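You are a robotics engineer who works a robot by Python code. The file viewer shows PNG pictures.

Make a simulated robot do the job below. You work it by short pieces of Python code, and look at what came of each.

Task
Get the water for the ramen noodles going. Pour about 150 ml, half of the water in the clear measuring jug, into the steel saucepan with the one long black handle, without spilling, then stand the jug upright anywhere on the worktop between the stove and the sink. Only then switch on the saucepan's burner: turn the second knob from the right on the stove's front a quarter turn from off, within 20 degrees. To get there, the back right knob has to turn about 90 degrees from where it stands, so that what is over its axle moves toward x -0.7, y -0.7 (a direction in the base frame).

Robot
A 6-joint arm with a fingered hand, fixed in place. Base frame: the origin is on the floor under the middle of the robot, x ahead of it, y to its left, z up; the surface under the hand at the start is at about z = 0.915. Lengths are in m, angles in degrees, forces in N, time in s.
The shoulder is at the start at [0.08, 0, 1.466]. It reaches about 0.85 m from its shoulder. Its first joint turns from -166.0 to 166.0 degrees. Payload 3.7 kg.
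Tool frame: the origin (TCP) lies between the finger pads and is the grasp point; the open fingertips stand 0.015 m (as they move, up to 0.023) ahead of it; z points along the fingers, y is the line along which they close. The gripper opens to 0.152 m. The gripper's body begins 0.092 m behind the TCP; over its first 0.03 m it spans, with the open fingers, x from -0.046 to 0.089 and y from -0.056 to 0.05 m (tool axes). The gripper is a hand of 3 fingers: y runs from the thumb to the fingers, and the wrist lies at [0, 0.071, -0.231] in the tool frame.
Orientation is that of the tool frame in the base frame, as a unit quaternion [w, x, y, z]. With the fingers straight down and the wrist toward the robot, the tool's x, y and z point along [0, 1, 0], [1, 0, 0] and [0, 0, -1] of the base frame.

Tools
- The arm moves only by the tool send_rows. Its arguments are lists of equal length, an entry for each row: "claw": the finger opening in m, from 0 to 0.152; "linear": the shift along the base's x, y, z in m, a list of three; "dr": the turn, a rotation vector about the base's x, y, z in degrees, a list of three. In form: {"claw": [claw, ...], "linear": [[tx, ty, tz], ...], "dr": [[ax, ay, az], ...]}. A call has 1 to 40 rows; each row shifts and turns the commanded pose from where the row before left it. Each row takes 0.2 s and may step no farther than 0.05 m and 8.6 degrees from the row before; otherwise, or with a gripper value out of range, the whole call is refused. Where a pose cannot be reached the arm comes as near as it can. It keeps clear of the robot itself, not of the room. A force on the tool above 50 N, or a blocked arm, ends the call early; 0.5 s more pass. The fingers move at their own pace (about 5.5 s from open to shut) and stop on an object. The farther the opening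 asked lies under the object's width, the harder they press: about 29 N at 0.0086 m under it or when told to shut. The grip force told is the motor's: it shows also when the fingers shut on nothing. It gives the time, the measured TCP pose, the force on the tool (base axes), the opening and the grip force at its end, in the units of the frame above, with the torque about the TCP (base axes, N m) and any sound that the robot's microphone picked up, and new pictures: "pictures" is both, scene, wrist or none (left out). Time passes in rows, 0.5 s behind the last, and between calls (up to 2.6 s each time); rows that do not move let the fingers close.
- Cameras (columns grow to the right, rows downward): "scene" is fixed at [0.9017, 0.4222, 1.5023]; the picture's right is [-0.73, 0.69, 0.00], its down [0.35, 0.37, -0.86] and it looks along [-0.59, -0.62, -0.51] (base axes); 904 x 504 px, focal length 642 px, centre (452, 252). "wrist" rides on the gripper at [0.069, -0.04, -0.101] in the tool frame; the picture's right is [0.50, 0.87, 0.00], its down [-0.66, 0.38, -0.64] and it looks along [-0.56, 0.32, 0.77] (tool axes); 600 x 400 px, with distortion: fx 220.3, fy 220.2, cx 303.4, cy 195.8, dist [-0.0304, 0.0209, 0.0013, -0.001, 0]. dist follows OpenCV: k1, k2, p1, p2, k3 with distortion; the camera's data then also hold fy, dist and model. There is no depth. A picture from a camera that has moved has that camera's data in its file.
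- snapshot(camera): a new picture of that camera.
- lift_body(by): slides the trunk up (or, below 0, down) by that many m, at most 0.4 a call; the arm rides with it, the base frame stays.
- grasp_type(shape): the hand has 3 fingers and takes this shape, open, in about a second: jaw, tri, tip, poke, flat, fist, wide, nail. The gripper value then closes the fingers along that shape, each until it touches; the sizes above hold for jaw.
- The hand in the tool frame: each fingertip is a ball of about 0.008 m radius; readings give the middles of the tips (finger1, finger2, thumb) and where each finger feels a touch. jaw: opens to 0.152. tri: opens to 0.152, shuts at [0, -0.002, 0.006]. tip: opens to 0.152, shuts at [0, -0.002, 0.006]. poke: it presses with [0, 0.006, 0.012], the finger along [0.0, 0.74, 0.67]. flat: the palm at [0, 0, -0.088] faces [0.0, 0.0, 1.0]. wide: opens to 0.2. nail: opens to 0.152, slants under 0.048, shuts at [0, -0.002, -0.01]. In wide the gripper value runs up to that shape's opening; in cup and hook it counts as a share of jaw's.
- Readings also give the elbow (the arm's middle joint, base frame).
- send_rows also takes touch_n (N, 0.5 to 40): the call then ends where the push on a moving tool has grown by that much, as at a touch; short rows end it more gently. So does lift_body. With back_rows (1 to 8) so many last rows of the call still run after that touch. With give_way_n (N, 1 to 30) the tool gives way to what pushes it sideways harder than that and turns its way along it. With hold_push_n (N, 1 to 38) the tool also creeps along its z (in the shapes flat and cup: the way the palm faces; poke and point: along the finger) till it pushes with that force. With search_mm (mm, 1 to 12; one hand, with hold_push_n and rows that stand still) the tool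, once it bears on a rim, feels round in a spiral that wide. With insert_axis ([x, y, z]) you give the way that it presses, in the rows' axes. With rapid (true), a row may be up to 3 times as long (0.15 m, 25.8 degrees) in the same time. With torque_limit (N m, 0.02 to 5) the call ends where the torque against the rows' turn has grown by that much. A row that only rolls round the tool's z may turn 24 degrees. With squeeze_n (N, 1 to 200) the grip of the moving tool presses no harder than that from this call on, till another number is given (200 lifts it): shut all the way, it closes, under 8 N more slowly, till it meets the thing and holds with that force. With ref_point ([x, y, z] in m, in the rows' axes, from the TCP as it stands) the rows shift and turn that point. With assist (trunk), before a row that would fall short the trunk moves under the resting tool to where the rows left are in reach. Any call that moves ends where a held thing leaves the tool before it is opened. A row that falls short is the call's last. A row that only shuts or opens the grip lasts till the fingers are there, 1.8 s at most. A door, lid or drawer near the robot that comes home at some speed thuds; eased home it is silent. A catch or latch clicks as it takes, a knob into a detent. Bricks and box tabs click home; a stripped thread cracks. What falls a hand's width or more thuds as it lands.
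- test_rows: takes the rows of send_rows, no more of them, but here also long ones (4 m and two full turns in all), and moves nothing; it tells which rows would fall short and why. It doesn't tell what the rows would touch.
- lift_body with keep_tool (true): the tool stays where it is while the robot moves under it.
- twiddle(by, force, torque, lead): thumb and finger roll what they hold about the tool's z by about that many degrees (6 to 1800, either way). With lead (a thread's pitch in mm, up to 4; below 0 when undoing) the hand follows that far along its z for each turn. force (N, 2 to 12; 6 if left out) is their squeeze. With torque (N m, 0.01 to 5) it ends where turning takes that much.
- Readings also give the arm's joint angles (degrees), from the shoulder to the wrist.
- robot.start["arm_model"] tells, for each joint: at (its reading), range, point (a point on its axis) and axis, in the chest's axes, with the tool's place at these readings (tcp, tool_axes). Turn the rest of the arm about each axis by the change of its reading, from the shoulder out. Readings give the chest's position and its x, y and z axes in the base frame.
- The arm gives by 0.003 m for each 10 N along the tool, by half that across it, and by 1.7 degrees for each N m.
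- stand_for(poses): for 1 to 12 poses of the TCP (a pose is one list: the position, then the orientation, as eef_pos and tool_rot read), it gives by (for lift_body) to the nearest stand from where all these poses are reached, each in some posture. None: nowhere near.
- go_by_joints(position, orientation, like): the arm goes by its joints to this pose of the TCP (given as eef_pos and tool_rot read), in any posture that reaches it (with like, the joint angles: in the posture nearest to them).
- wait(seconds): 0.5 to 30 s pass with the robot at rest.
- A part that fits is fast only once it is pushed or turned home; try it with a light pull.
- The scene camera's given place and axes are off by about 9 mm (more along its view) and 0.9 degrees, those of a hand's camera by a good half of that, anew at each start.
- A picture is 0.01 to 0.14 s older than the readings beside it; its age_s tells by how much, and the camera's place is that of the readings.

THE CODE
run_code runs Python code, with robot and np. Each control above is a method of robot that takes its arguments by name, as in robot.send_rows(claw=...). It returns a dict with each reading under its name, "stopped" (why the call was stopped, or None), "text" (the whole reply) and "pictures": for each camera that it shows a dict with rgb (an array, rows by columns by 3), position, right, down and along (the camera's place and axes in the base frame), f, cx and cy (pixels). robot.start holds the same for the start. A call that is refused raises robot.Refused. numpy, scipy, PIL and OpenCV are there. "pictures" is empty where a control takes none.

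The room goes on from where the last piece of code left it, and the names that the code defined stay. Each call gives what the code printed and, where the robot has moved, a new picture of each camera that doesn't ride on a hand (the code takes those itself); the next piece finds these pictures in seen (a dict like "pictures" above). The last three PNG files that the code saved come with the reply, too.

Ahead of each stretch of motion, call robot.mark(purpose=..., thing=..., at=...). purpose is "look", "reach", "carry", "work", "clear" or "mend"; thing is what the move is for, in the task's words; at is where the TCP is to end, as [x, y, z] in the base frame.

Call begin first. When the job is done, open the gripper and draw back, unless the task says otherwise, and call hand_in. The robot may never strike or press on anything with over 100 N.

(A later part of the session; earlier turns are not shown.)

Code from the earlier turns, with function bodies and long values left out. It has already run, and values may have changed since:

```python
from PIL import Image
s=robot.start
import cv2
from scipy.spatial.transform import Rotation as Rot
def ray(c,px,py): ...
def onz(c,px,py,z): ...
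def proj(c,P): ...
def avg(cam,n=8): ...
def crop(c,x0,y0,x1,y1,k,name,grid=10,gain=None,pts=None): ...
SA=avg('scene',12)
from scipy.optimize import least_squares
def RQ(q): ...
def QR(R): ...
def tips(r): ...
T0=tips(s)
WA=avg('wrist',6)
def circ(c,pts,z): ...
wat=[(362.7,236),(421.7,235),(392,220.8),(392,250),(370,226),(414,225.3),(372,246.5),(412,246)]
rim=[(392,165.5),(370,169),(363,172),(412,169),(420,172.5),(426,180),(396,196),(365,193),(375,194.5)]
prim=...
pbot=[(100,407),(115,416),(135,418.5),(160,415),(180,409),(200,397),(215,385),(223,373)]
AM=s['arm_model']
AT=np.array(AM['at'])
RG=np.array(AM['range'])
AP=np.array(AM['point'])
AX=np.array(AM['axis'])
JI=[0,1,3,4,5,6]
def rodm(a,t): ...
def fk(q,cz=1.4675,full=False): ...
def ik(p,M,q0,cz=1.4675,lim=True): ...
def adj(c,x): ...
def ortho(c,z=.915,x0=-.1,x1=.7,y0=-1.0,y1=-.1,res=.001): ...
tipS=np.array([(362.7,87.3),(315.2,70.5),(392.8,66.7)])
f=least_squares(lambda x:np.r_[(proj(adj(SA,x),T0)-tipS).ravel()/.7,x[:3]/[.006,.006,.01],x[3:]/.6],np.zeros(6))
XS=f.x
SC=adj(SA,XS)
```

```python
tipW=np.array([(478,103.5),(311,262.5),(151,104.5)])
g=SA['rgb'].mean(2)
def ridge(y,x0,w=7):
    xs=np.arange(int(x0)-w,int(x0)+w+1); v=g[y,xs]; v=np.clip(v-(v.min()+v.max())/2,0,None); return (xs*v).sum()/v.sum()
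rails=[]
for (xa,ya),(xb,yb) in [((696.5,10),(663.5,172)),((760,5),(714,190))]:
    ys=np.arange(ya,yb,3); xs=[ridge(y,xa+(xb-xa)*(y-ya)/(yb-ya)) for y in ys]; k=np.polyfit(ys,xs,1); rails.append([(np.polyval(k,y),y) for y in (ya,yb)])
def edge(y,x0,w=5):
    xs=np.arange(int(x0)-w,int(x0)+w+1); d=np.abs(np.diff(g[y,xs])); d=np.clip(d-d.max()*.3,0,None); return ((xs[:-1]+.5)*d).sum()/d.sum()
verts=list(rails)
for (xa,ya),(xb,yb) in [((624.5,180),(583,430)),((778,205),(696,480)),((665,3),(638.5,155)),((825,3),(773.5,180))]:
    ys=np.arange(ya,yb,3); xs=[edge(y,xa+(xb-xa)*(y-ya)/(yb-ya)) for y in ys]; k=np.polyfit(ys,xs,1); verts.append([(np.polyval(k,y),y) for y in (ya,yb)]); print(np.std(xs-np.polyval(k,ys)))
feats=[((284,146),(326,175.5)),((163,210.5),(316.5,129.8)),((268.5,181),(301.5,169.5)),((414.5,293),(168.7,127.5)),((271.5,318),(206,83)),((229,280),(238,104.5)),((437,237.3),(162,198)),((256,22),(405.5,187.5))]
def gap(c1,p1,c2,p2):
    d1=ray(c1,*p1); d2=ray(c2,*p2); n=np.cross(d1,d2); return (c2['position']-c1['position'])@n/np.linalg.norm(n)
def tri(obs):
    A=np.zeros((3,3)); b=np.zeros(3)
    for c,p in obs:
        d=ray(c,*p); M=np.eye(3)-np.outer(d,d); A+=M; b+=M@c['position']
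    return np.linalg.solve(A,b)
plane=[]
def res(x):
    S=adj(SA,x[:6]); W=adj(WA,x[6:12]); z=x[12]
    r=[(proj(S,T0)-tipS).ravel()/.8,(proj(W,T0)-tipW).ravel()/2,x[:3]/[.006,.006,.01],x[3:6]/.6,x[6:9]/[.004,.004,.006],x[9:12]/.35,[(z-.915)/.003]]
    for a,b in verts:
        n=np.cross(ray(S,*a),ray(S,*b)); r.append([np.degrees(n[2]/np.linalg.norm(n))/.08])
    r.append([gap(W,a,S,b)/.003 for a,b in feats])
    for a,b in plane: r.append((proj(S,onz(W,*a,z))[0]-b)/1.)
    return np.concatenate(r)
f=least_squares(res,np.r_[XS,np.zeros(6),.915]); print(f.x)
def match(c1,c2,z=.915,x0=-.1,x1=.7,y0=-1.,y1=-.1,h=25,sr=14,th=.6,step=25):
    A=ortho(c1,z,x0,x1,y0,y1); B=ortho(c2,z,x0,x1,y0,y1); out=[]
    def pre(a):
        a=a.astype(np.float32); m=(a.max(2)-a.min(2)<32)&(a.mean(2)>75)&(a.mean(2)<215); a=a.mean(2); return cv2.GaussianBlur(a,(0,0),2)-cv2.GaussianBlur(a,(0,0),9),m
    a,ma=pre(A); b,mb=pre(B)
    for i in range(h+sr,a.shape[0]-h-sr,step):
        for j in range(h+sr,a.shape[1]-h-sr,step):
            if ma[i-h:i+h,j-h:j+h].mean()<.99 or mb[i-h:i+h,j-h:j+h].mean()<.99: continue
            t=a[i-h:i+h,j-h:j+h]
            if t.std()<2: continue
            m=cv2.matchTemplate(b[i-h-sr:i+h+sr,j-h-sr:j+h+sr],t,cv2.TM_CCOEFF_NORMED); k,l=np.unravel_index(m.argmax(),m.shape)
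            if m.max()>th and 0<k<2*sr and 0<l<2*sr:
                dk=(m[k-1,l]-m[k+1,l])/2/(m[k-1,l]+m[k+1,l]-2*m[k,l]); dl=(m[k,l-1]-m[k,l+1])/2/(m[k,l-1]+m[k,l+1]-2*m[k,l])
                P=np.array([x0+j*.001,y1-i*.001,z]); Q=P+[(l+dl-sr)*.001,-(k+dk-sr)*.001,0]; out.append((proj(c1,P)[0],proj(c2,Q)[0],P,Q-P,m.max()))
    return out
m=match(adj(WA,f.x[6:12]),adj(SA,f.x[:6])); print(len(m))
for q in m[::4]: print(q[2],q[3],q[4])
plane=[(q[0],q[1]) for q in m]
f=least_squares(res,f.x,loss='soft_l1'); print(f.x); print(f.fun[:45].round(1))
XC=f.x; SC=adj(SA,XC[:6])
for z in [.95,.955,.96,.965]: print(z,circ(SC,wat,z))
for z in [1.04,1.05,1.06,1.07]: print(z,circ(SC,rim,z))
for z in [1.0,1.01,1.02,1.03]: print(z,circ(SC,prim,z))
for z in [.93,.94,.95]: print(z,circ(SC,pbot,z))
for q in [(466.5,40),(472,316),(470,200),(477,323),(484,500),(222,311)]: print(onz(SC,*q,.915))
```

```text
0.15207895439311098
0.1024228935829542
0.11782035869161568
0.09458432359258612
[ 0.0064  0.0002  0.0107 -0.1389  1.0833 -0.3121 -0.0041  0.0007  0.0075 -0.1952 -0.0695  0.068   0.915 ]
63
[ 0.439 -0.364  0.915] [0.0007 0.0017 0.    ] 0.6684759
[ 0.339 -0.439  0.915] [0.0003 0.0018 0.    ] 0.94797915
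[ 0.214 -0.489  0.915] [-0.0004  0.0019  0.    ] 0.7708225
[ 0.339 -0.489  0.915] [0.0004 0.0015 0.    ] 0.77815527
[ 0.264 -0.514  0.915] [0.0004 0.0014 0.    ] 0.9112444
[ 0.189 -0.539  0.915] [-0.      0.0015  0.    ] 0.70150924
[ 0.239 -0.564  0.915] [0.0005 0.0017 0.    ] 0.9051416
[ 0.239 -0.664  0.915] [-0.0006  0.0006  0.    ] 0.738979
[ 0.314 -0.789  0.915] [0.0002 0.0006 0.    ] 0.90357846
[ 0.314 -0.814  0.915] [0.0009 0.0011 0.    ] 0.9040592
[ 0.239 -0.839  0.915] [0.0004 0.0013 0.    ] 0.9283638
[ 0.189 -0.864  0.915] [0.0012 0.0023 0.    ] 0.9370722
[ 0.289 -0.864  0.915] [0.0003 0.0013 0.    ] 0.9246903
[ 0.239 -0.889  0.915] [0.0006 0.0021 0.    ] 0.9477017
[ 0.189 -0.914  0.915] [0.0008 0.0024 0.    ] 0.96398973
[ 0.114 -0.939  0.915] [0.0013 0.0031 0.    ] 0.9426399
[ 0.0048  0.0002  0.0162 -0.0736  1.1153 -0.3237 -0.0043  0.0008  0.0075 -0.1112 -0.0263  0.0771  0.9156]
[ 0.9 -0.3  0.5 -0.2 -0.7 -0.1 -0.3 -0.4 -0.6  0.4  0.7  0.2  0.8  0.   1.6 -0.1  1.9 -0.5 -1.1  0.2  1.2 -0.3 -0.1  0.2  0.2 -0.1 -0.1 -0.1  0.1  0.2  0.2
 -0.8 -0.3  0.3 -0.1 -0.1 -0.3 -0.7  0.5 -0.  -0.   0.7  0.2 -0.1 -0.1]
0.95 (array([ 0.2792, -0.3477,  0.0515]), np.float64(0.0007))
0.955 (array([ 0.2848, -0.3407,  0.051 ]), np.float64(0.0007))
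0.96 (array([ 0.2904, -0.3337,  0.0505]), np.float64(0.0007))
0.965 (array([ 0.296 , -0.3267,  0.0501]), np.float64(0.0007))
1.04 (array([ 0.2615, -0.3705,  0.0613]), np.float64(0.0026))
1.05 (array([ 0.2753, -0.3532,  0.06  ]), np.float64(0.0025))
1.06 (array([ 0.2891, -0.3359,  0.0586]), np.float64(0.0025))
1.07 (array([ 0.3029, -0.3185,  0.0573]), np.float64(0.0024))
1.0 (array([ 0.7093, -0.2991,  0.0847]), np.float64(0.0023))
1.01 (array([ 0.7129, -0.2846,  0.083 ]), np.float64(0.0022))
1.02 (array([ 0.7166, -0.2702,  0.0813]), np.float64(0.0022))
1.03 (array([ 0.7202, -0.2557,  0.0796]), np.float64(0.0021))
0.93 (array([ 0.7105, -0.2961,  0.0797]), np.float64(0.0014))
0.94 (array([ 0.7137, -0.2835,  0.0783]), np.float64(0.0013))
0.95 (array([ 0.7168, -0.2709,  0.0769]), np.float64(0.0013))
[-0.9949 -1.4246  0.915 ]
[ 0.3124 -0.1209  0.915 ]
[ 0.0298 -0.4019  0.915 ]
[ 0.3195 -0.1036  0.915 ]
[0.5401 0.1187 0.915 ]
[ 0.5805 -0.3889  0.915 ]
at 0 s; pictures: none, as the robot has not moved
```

```python
ez=np.array([0,0,1.]); U=np.array([1,-1,0])/2**.5; V=np.array([1,1,0])/2**.5
def Rz(a): return rodm(ez,np.radians(a))
def Ry(a): return rodm(np.array([0,1.,0]),np.radians(a))
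M0=np.array([[0,1,0],[1,0,0],[0,0,-1.]])
def jugM(phi,th): return Rz(phi)@Ry(th)
def toolM(phi,th,psi): return jugM(phi,th)@Rz(psi)@M0
J=np.array([.286,-.339,1.04]); PAN=np.array([.714,-.283,1.011])
rng=np.random.default_rng(0)
def allik(p,M,cz,n=14):
    out=[]
    for i in range(n):
        q0=rng.uniform(RG[:,0],RG[:,1]); q0[0]=-np.degrees(np.arctan2(p[1],p[0]-.08)); q,e=ik(p,M,q0,cz,lim=False); q=(q+180)%360-180
        if e<.5 and np.all(q>=RG[:,0]-.3) and np.all(q<=RG[:,1]+.3) and not any(np.abs(q-o).max()<2 for o in out): out.append(q)
    return [o[JI].round(0).tolist() for o in out]
LIP=np.array([.07,0,.018])
for psi in [24,-24,96,144]:
    print('psi',psi,'grasp',allik(J,toolM(-45,0,psi),1.4675))
    for phi in [-135,-160,-180,-205]:
        for th in [50,75]:
            d=Rz(phi)[:,0]; lip=PAN-.02*d+[0,0,.045]; p=lip-jugM(phi,th)@LIP
            print('  ',phi,th,[(cz,allik(p,toolM(phi,th,psi),cz,8)) for cz in (1.4675,1.3)])
```

```text
psi 24 grasp []
   -135 50 [(1.4675, []), (1.3, [])]
   -135 75 [(1.4675, []), (1.3, [])]
   -160 50 [(1.4675, []), (1.3, [])]
   -160 75 [(1.4675, []), (1.3, [])]
   -180 50 [(1.4675, []), (1.3, [[32.0, 64.0, 38.0, -103.0, 49.0, -91.0], [32.0, 64.0, 38.0, 77.0, -49.0, 89.0]])]
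   -180 75 [(1.4675, []), (1.3, [[35.0, 50.0, 50.0, 110.0, -50.0, 59.0]])]
   -205 50 [(1.4675, []), (1.3, [[27.0, 55.0, 57.0, 36.0, -29.0, 128.0], [27.0, 55.0, 57.0, -144.0, 29.0, -52.0]])]
   -205 75 [(1.4675, []), (1.3, [[27.0, 41.0, 67.0, -76.0, 17.0, -122.0], [27.0, 41.0, 67.0, 104.0, -17.0, 58.0]])]
psi -24 grasp []
   -135 50 [(1.4675, []), (1.3, [])]
   -135 75 [(1.4675, []), (1.3, [])]
   -160 50 [(1.4675, []), (1.3, [[32.0, 62.0, 42.0, 69.0, -40.0, 133.0], [32.0, 62.0, 42.0, -111.0, 40.0, -47.0]])]
   -160 75 [(1.4675, []), (1.3, [[35.0, 51.0, 47.0, -66.0, 40.0, -79.0], [35.0, 51.0, 47.0, 114.0, -40.0, 101.0]])]
   -180 50 [(1.4675, []), (1.3, [[27.0, 55.0, 56.0, -153.0, 27.0, -7.0]])]
   -180 75 [(1.4675, []), (1.3, [[29.0, 43.0, 65.0, -68.0, 13.0, -83.0], [29.0, 43.0, 65.0, 112.0, -13.0, 97.0]])]
   -205 50 [(1.4675, []), (1.3, [[21.0, 55.0, 56.0, -41.0, -30.0, -124.0], [21.0, 55.0, 56.0, 139.0, 30.0, 56.0]])]
   -205 75 [(1.4675, []), (1.3, [[20.0, 42.0, 67.0, -104.0, -20.0, -59.0]])]
psi 96 grasp [[48.0, 18.0, 105.0, -42.0, -110.0, -119.0]]
   -135 50 [(1.4675, []), (1.3, [])]
   -135 75 [(1.4675, []), (1.3, [])]
   -160 50 [(1.4675, []), (1.3, [])]
   -160 75 [(1.4675, []), (1.3, [])]
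   -180 50 [(1.4675, []), (1.3, [])]
   -180 75 [(1.4675, []), (1.3, [[37.0, 64.0, 33.0, 73.0, -81.0, 16.0]])]
   -205 50 [(1.4675, []), (1.3, [[31.0, 77.0, 20.0, 49.0, -66.0, 51.0]])]
   -205 75 [(1.4675, [[31.0, 50.0, 28.0, 80.0, -46.0, 3.0]]), (1.3, [[31.0, 49.0, 66.0, 54.0, -62.0, 46.0]])]
psi 144 grasp [[54.0, 12.0, 116.0, -17.0, -90.0, -159.0]]
   -135 50 [(1.4675, []), (1.3, [])]
   -135 75 [(1.4675, []), (1.3, [])]
   -160 50 [(1.4675, []), (1.3, [])]
   -160 75 [(1.4675, []), (1.3, [])]
   -180 50 [(1.4675, []), (1.3, [])]
   -180 75 [(1.4675, []), (1.3, [[34.0, 64.0, 45.0, 41.0, -87.0, -7.0]])]
   -205 50 [(1.4675, []), (1.3, [])]
   -205 75 [(1.4675, [[28.0, 49.0, 40.0, 31.0, -54.0, 7.0]]), (1.3, [[28.0, 55.0, 65.0, 24.0, -81.0, 23.0]])]
at 0 s; pictures: none, as the robot has not moved
```

```python
class St: pass
st=St(); st.p=np.array(s['eef_pos']); st.M=M0.copy(); st.claw=.152; st.r=s
def ease(n):
    t=np.linspace(0,1,n+1)[1:]; return (1-np.cos(np.pi*t))/2
def line(p,M,n,p0=None,Ma=None):
    p0=st.p if p0 is None else p0; Ma=st.M if Ma is None else Ma
    rv=Rot.from_matrix(M@Ma.T).as_rotvec()
    return [(p0+(np.array(p)-p0)*a,Rot.from_rotvec(rv*a).as_matrix()@Ma) for a in ease(n)]
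def rows(poses,claw=None):
    L=[];D=[];p,M=st.p,st.M
    for a,B in poses:
        L.append((a-p).tolist()); D.append(np.degrees(Rot.from_matrix(B@M.T).as_rotvec()).tolist()); p,M=a,B
    c=st.claw if claw is None else claw
    c=[float(c)]*len(L) if np.isscalar(c) else [float(x) for x in c]
    return dict(claw=c,linear=L,dr=D)
def go(poses,claw=None,show=True,**kw):
    a=rows(poses,claw); r=robot.send_rows(**a,**kw); st.r=r; st.claw=a['claw'][-1]
    if r['stopped']: st.p=np.array(r['eef_pos']); st.M=RQ(r['tool_rot']).as_matrix(); print('STOPPED',r['stopped'])
    else: st.p,st.M=poses[-1]
    if show: print(r['text']); print('err',np.array(r['eef_pos'])-st.p,np.degrees((RQ(r['tool_rot'])*Rot.from_matrix(st.M).inv()).as_rotvec()))
    return r
path=line([.286,-.339,1.145],toolM(-18,0,96),16)
t=robot.test_rows(**rows(path)); print(t)
```

```text
{'stopped': None, 'text': 'would fall short: row 2, 3, 4, 5, 6, 7, 8, 9 (row 2: joint 5 at its end (1 is at the shoulder); short by 0.007 m and 2.0 degrees; another posture of the arm reaches the last pose; with assist the robot looks for a place from which the rows are in reach)\nfingertips at the last pose, as now bent (base frame): [[0.224, -0.284, 1.138], [0.367, -0.314, 1.138], [0.269, -0.422, 1.138]]', 'would fall short': 'row 2, 3, 4, 5, 6, 7, 8, 9 (row 2: joint 5 at its end (1 is at the shoulder); short by 0.007 m and 2.0 degrees; another posture of the arm reaches the last pose; with assist the robot looks for a place from which the rows are in reach)', 'fingertips at the last pose, as now bent (base frame)': [[0.224, -0.284, 1.138], [0.367, -0.314, 1.138], [0.269, -0.422, 1.138]], 'pictures': {}}
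at 0 s; pictures: scene
```

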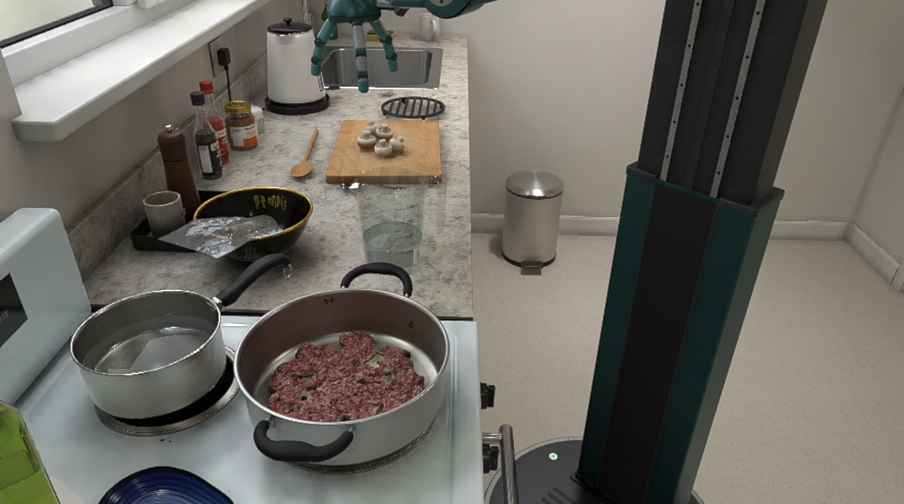

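```python
def sm(t): t=np.clip(t,0,1); return (1-np.cos(np.pi*t))/2
def ok(t): return 'none' in str(t.get('would fall short','none')).lower()[:12]
for n,tr,t0 in [(20,.85,.15),(22,.75,.2),(22,.7,.25),(24,.65,.3)]:
    path=[]
    for t in np.linspace(0,1,n+1)[1:]:
        a=sm((t-t0)/(1-t0)); p=st.p+(np.array([.286,-.339,1.145])-st.p)*np.array([a,a,sm(t/tr)])
        path.append((p,Rz(78*sm(t/tr))@M0))
    t=robot.test_rows(**rows(path)); print(n,t['text'])
    if ok(t): break
if ok(t):
    robot.mark(purpose='reach',thing='clear measuring jug',at=[.286,-.339,1.145])
    r=go(path)
    W1=avg('wrist',8); S1=avg('scene',8); r1=r
    crop(W1,0,0,600,400,3,'a.png',grid=20)
    crop(S1,320,0,470,150,7,'b.png',pts=proj(adj(S1,XC[:6]),tips(r)))
```

```text
20 every row is in reach
fingertips at the last pose, as now bent (base frame): [[0.224, -0.284, 1.138], [0.367, -0.315, 1.138], [0.269, -0.423, 1.138]]
t: 4.5
eef_pos: [0.2872, -0.3406, 1.1431]
tool_rot: [0.001, 0.104, 0.995, 0.0]
wrist_force: [-0.2, 0.7, -1.0]
torque: [0.01, 0.01, -0.01]
width: 0.152
grasp_force: 0.1
shape: jaw
fingertips: [[0.0733, 0.0421, 0.0056], [-0.073, 0.0423, 0.006], [-0.0003, -0.0838, 0.0062]]
joint angles: [50.8, 25.5, 0.0, 121.7, -33.6, -115.1, -152.1]
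elbow: [0.1902, -0.1356, 1.1752]
joints allow a turn about the tool's z of: [0.0, -30.0]
trunk travel left (down, up): [-0.827, 0.013]
chest position: [-0.0008, -0.001, 1.4675]
chest axes: [[1.0, 0.0, 0.0], [0.0, 1.0, 0.0001], [0.0, -0.0001, 1.0]]
err [ 0.0012 -0.0016 -0.0019] [-0.012  -0.1139  0.0659]
at 4 s; pictures: scene, a.png, b.png
```

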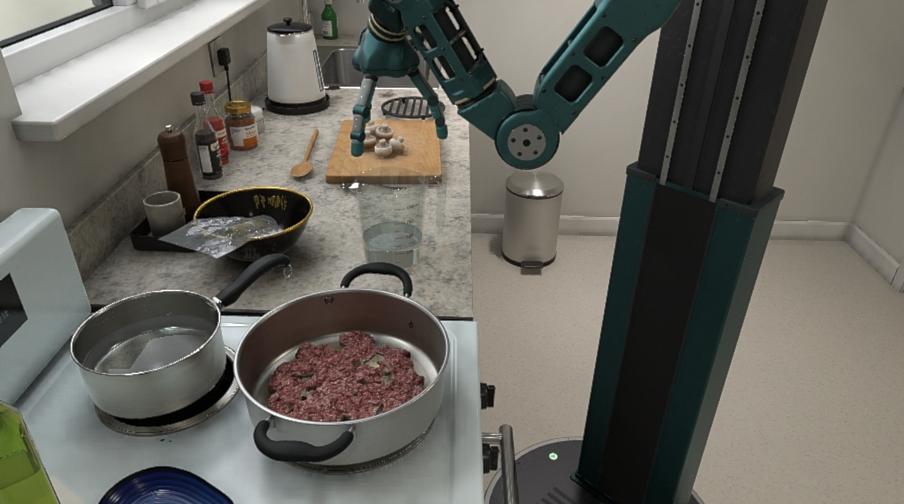

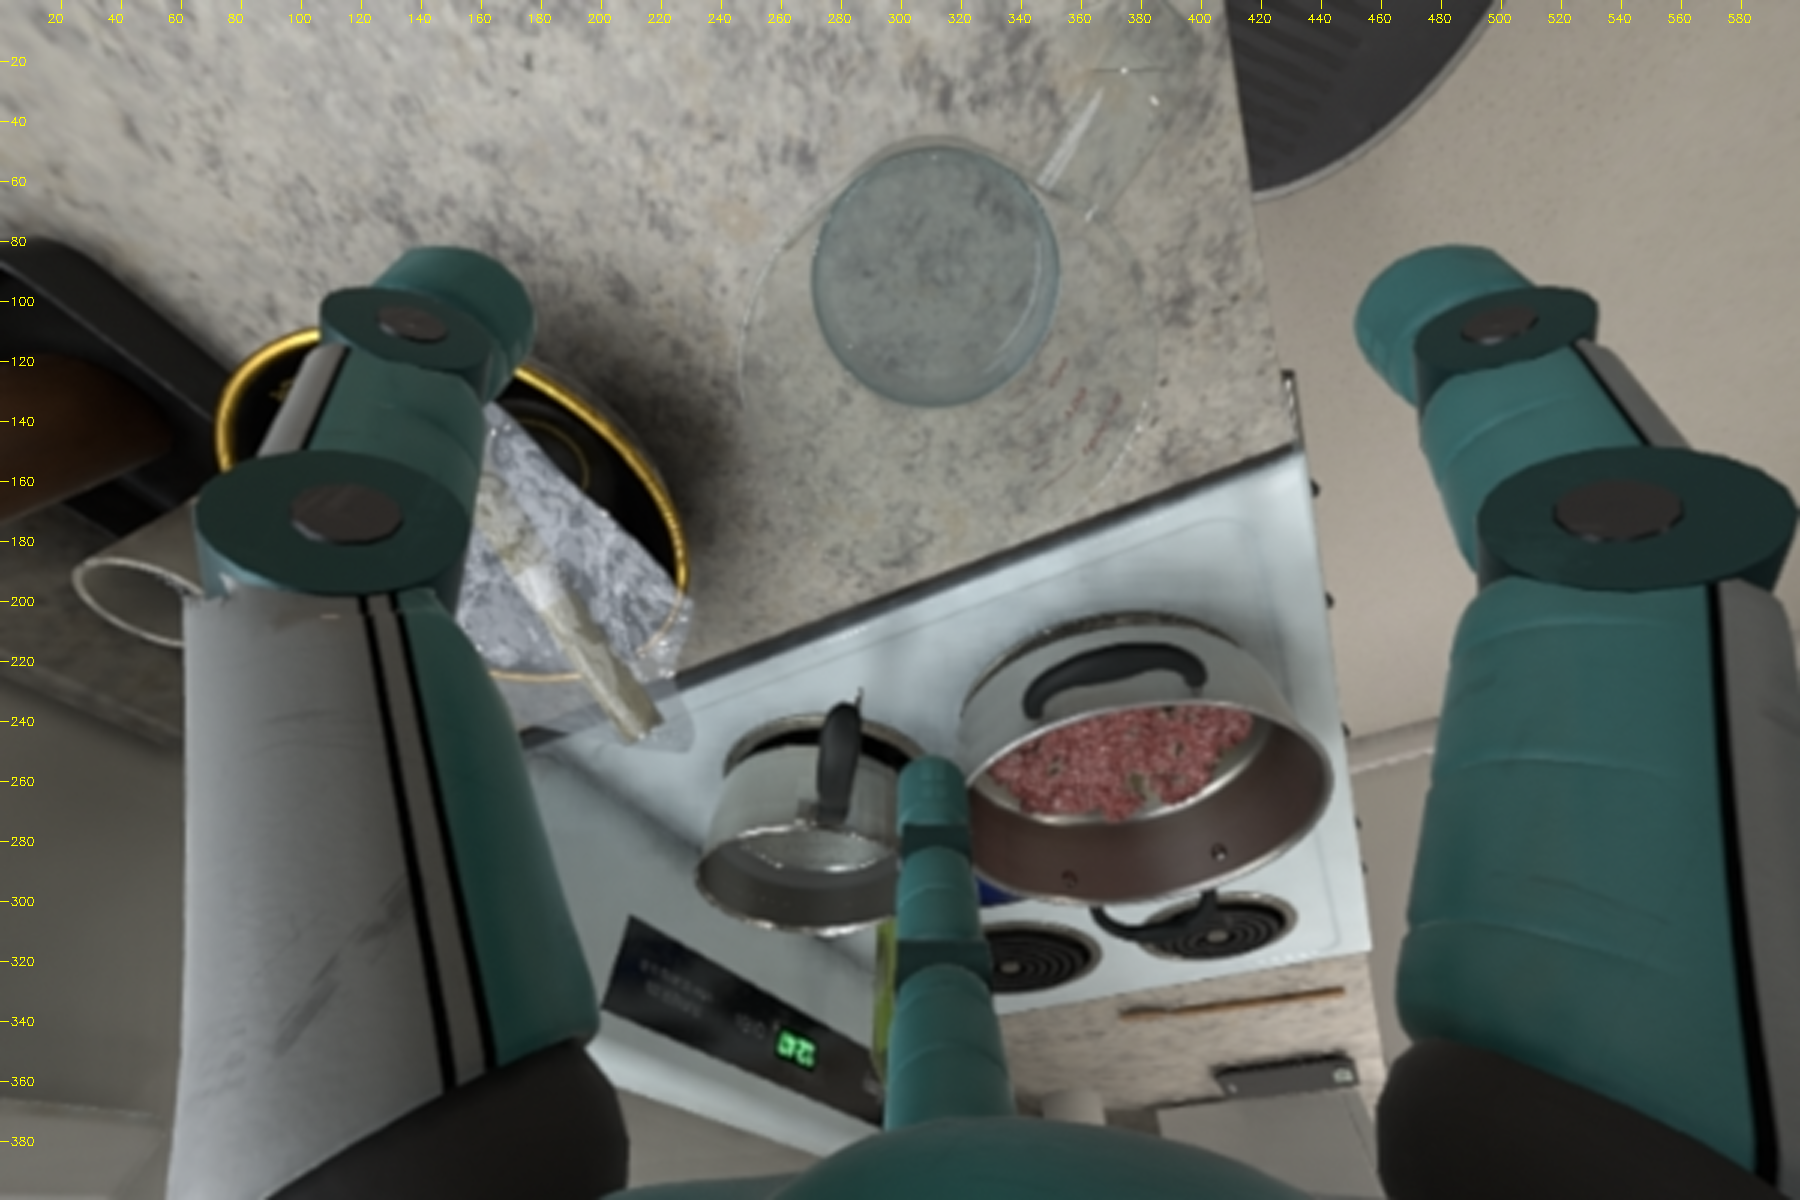

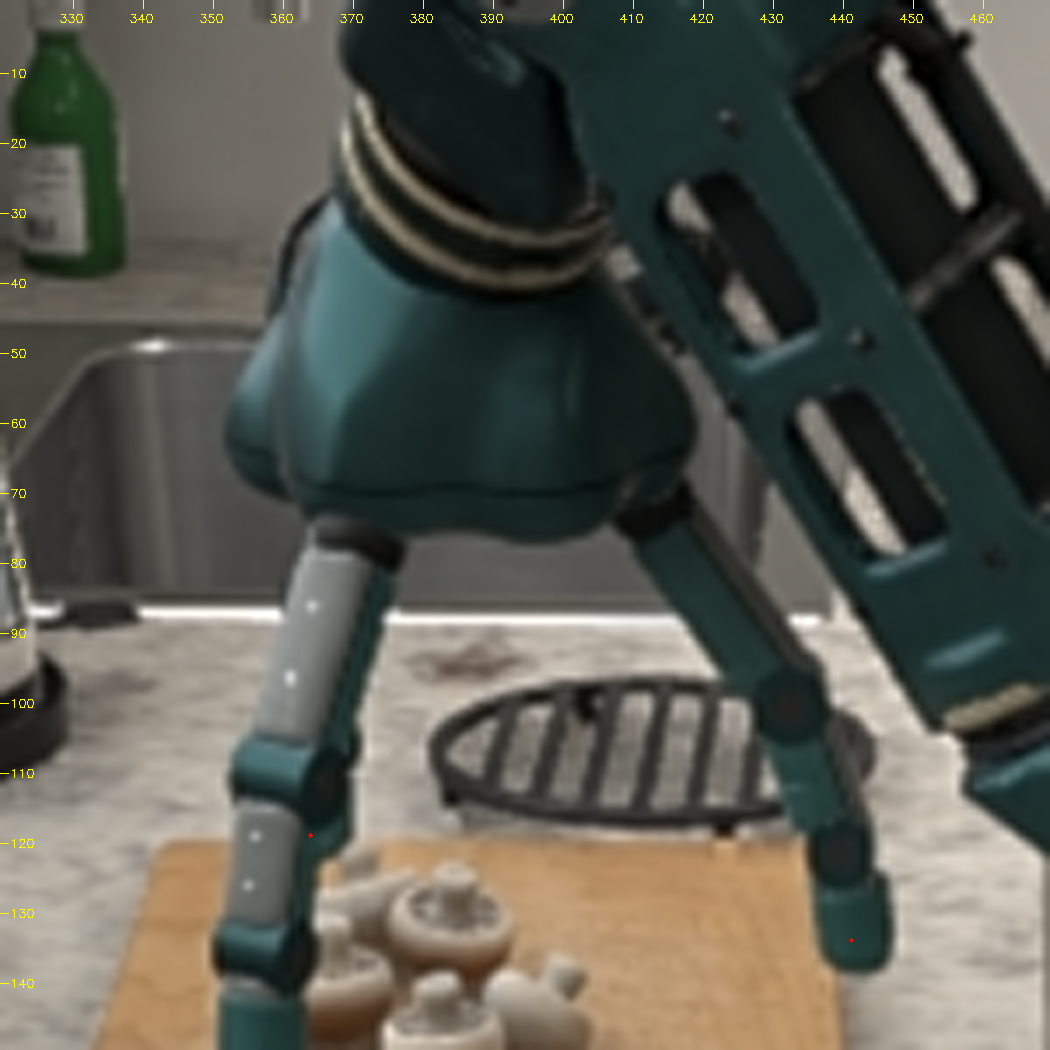

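```python
W1=avg('wrist',20); S1=avg('scene',20)
crop(W1,225,0,415,215,6,'a.png',gain=(90,185))
crop(W1,215,190,465,340,6,'b.png')
crop(S1,335,155,455,275,9,'c.png',gain=(30,190))
WC1=adj(W1,XC[6:12]); SC=adj(S1,XC[:6])
m1=match(WC1,SC,x0=0.05,x1=.65,y0=-.65,y1=-.1); print(len(m1))
for q in m1[::3]: print(q[2],q[3],q[4])
m2=match(WC1,adj(WA,XC[6:12]),x0=0.05,x1=.65,y0=-.75,y1=-.1); print(len(m2))
for q in m2[::3]: print(q[2],q[3],q[4])
```

```text
22
[ 0.314 -0.164  0.915] [-0.0007 -0.0007  0.    ] 0.9739871
[ 0.314 -0.189  0.915] [-0.0012 -0.0007  0.    ] 0.92864096
[ 0.239 -0.239  0.915] [-0.001  -0.0014  0.    ] 0.67318076
[ 0.439 -0.364  0.915] [-0.0014 -0.003   0.    ] 0.75662553
[ 0.314 -0.439  0.915] [-0.0013 -0.0026  0.    ] 0.7434542
[ 0.314 -0.464  0.915] [-0.0017 -0.0029  0.    ] 0.96210945
[ 0.314 -0.489  0.915] [-0.0017 -0.0029  0.    ] 0.95641726
[ 0.314 -0.514  0.915] [-0.0017 -0.0024  0.    ] 0.7401517
19
[ 0.439 -0.364  0.915] [-0.0008 -0.0029  0.    ] 0.70076054
[ 0.289 -0.439  0.915] [-0.0001 -0.0023  0.    ] 0.8017638
[ 0.289 -0.464  0.915] [-0.0007 -0.002   0.    ] 0.98084086
[ 0.289 -0.489  0.915] [-0.001  -0.0021  0.    ] 0.8595526
[ 0.314 -0.514  0.915] [-0.0012 -0.0018  0.    ] 0.970302
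[ 0.339 -0.589  0.915] [-0.0011 -0.0018  0.    ] 0.90937185
[ 0.389 -0.639  0.915] [-0.0014 -0.0015  0.    ] 0.7768478
at 4 s; pictures: a.png, b.png, c.png
```

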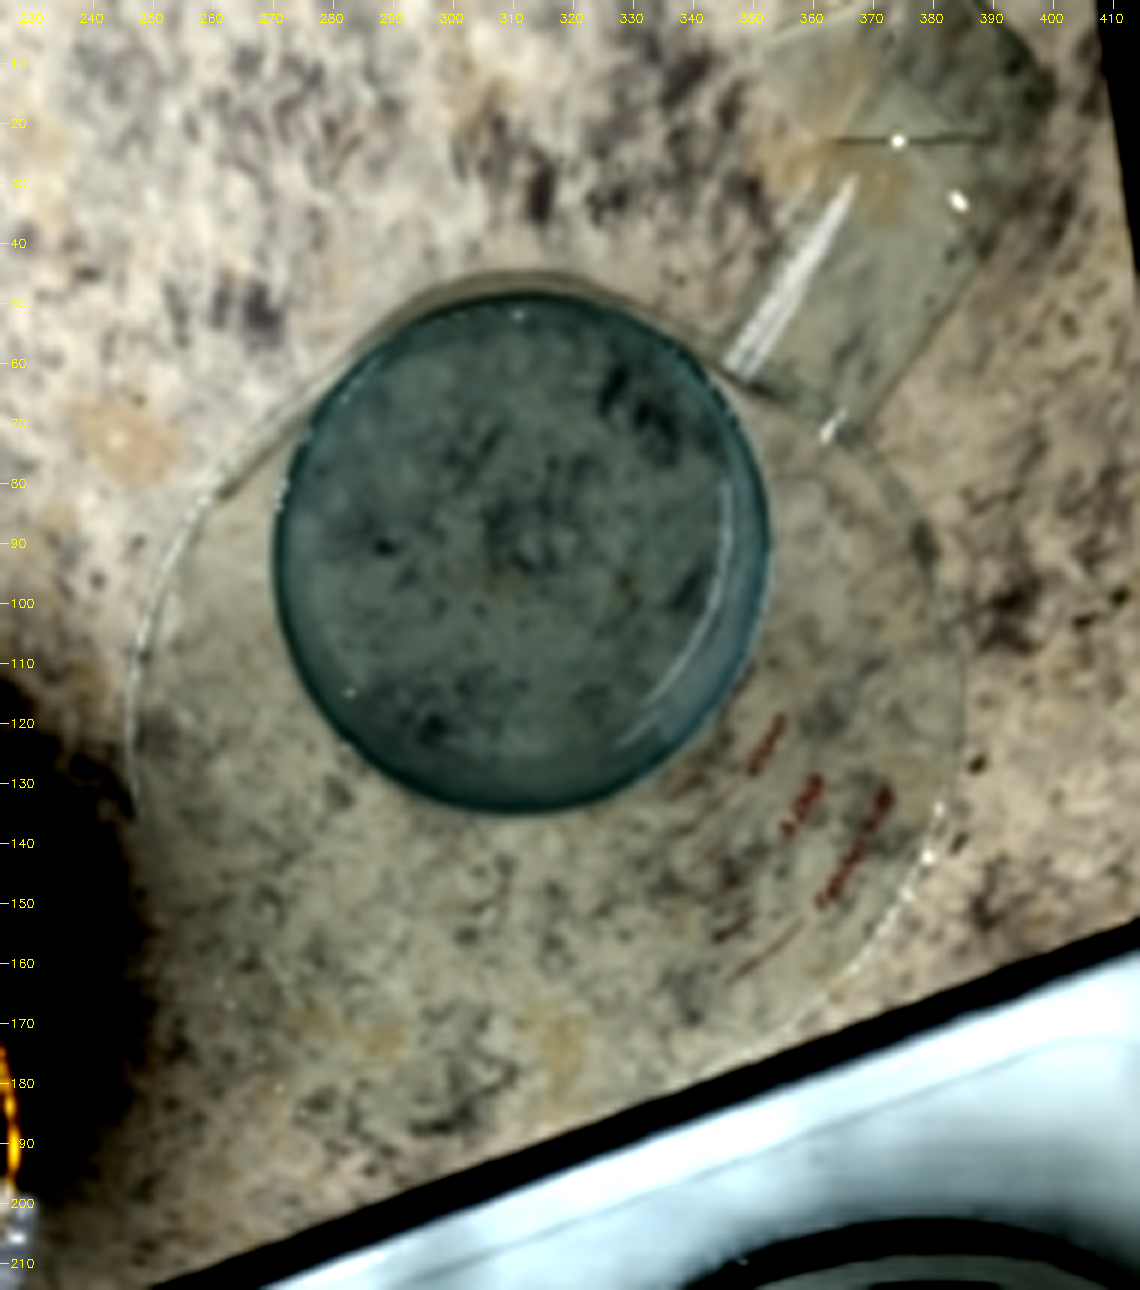

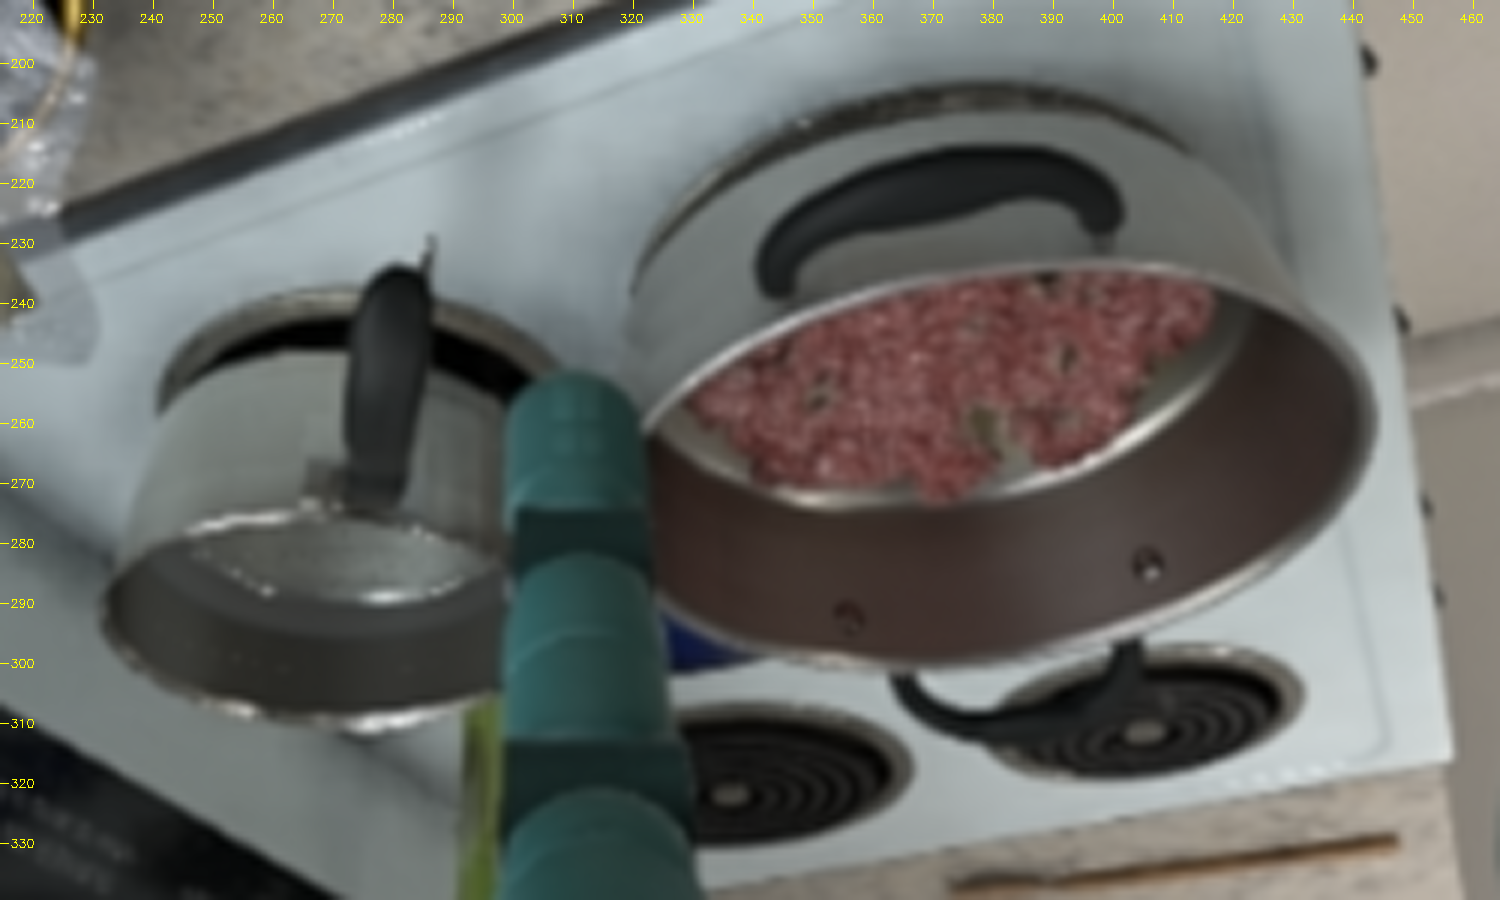

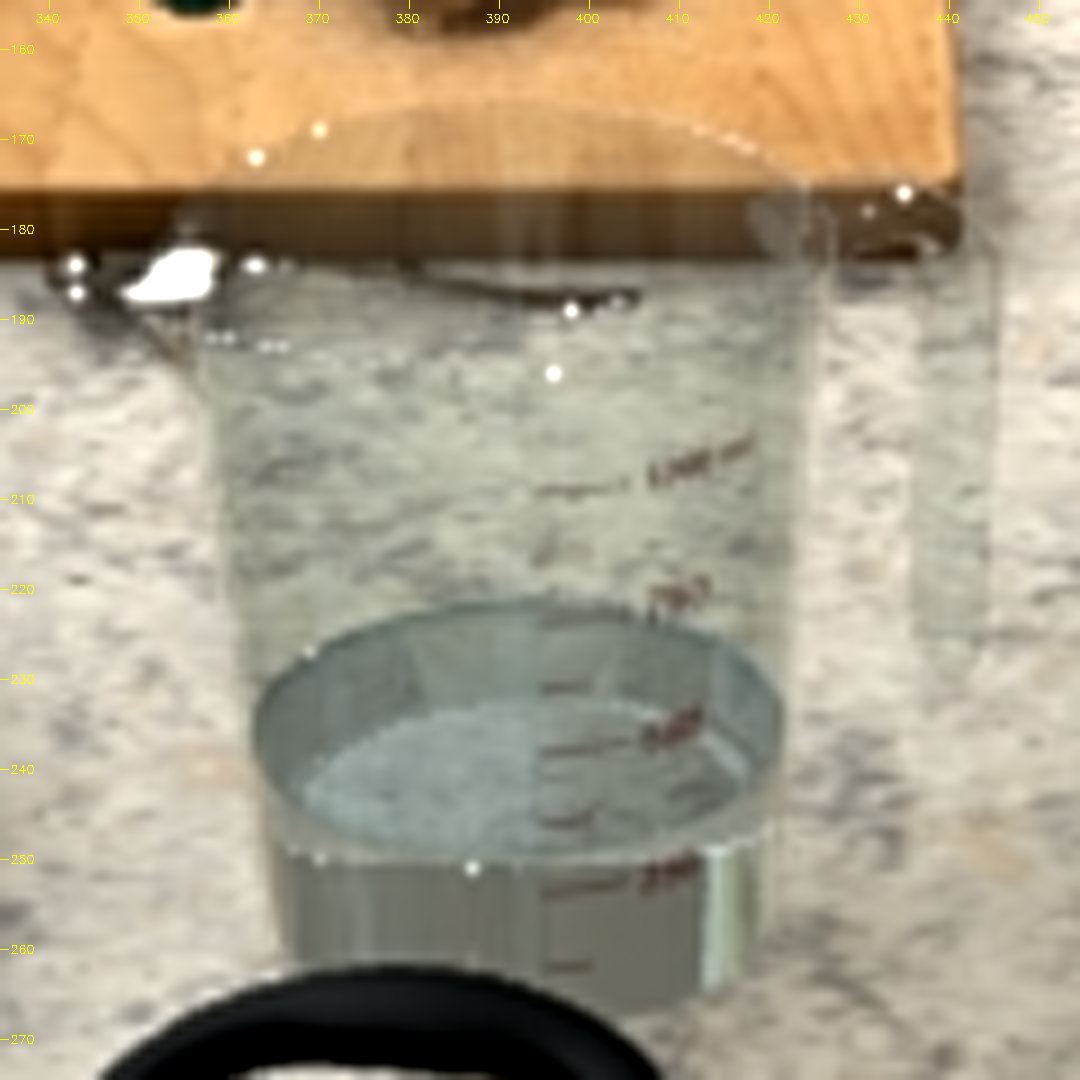

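```python
T1=tips(r1); print(proj(SC,T1))
tipS1=np.array([(441.8,133.5),(356.2,150.5)])
pl1=[(q[0],q[1]) for q in m1]; pl2=[(q[0],q[1]) for q in m2]
def res2(x):
    S=adj(SA,x[:6]); Wa=adj(WA,x[6:12]); Wb=adj(W1,x[6:12]); z=x[12]
    r=[res(x),(proj(S,T1[:2])-tipS1).ravel()/.8]
    for a,b in pl1: r.append((proj(S,onz(Wb,*a,z))[0]-b)/.7)
    for a,b in pl2: r.append((proj(Wa,onz(Wb,*a,z))[0]-b)/1.)
    return np.concatenate(r)
f=least_squares(res2,XC,loss='soft_l1'); print(f.x); XC=f.x; print(f.fun[:40].round(1))
WC1=adj(W1,XC[6:12]); SC=adj(S1,XC[:6])
def circ3(obs,x0):
    def f(x): return np.concatenate([[np.linalg.norm(onz(c,*q,x[2])[:2]-x[:2])-x[3] for q in pts] for c,pts in obs])*1000
    r=least_squares(f,x0); return r.x,np.abs(r.fun).max().round(1)
watW=[(270,92),(352.7,90),(311,48),(311,135),(280,121),(340,122),(340,59.5),(280,64.5)]
rimW=[(246.5,122),(248,105),(252,93),(259,82),(385,115),(382,134),(379,143),(372,155),(365,163),(380,91),(370,76)]
rimS=[(392,165.5),(370,168.7),(363,171.8),(412,168.7),(420,172),(424.5,176),(396,196),(365,193)]
print('water',circ3([(SC,wat),(WC1,watW)],[.286,-.339,.956,.05]),circ(WC1,watW,.956),circ(SC,wat,.956))
print('rim',circ3([(SC,rimS),(WC1,rimW)],[.286,-.339,1.056,.06]),circ(WC1,rimW,1.058),circ(SC,rimS,1.058))
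pW=[(232,292),(238,282),(250,276.5),(265,274.5),(290,278),(240,303),(258,308.5),(277,310),(290,307.5)]
print('pan',circ3([(SC,prim),(WC1,pW)],[.71,-.28,1.01,.08]))
mW=[(325,257),(340,246),(360,238),(380,234),(400,233.5),(420,237),(436,246),(443,260),(435,278),(415,291),(390,298.5),(365,300.5),(340,297)]
mS=[(235,365),(449,348),(350,289),(330,423),(260,319),(250,394),(280,416),(300,297)]
print('meat pot',circ3([(SC,mS),(WC1,mW)],[.5,-.1,1.03,.11]))
def uv(P): return np.array([P@U,P@V,P[2]])
for n,a,b in [('pan handle end',(283,234),(289,262)),('stove corner',(434,149),(477,322)),('knob1',(443,200),(494,396)),('knob2',(448,243),(497.5,458)),('disp corner',(210,304.5),(28,316)),('disp corner2',(200.5,335),(10,273))]:
    P=tri([(WC1,a),(SC,b)]); print(n,P,uv(P),gap(WC1,a,SC,b))
for z in (1.05,1.058):
  print(z,[onz(WC1,*q,z)[:2] for q in [(345,58),(367,71),(362,27),(391,41),(400,14),(385,0),(268,189),(358,156)]])
a=ortho(WC1,1.058,.15,.40,-.45,-.23,.00025); Image.fromarray(((a.astype(float)-90)*255/95).clip(0,255).astype(np.uint8)).save('a.png')
crop(W1,410,105,480,305,6,'b.png')
crop(S1,0,195,130,420,5,'c.png')
```

```text
[[441.1156 133.8589]
 [356.2287 151.5207]
 [363.8951 118.8357]]
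[ 0.0042  0.0027  0.0133 -0.0167  1.172  -0.3317 -0.0052  0.0014  0.0061  0.0013  0.0359  0.1645  0.9145]
[ 0.9 -0.7  0.6 -0.4 -0.9 -0.3 -0.9 -0.3 -0.2  0.   2.5  0.5  0.7  0.4  1.3 -0.   2.  -0.6 -1.3  0.4  1.   0.   0.1  0.5 -0.2 -0.3 -0.3 -0.3  0.1  0.   0.1
 -0.8 -0.4  0.3  0.3  0.1 -0.3 -0.4  0.3 -0.2]
water (array([ 0.2897, -0.3343,  0.958 ,  0.0505]), np.float64(1.0)) (array([ 0.2901, -0.334 ,  0.0506]), np.float64(0.0004)) (array([ 0.2875, -0.3371,  0.051 ]), np.float64(0.0008))
rim (array([ 0.2901, -0.3339,  1.0597,  0.0592]), np.float64(2.2)) (array([ 0.2897, -0.3334,  0.0593]), np.float64(0.0004)) (array([ 0.2881, -0.3371,  0.0597]), np.float64(0.002))
pan (array([ 0.7119, -0.2911,  1.0033,  0.0841]), np.float64(4.6))
meat pot (array([ 0.5569, -0.099 ,  1.0024,  0.1244]), np.float64(2.6))
pan handle end [ 0.4999 -0.3124  1.0008] [0.5744 0.1325 1.0008] -0.0010169137076061962
stove corner [ 0.3159 -0.1061  0.9114] [0.2984 0.1483 0.9114] -0.00016387754181114146
knob1 [0.4087 0.0069 0.898 ] [0.2841 0.2939 0.898 ] 0.011275484403782463
knob2 [0.5011 0.0911 0.9206] [0.2899 0.4188 0.9206] 0.017742740486092364
disp corner [ 0.8114 -0.4169  1.0033] [0.8685 0.279  1.0033] -0.0023890320949830823
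disp corner2 [ 0.8127 -0.4162  1.0689] [0.869  0.2803 1.0689] -0.0010323266748135608
1.05 [array([ 0.2319, -0.3303]), array([ 0.2345, -0.3105]), array([ 0.2113, -0.3269]), array([ 0.212 , -0.3033]), array([ 0.1971, -0.3058]), array([ 0.1942, -0.3192]), array([ 0.3725, -0.3586]), array([ 0.3042, -0.2829])]
1.058 [array([ 0.2312, -0.3319]), array([ 0.2337, -0.3129]), array([ 0.2115, -0.3286]), array([ 0.2122, -0.306 ]), array([ 0.198 , -0.3084]), array([ 0.1951, -0.3212]), array([ 0.366 , -0.3589]), array([ 0.3006, -0.2865])]
at 4 s; pictures: a.png, b.png, c.png
```

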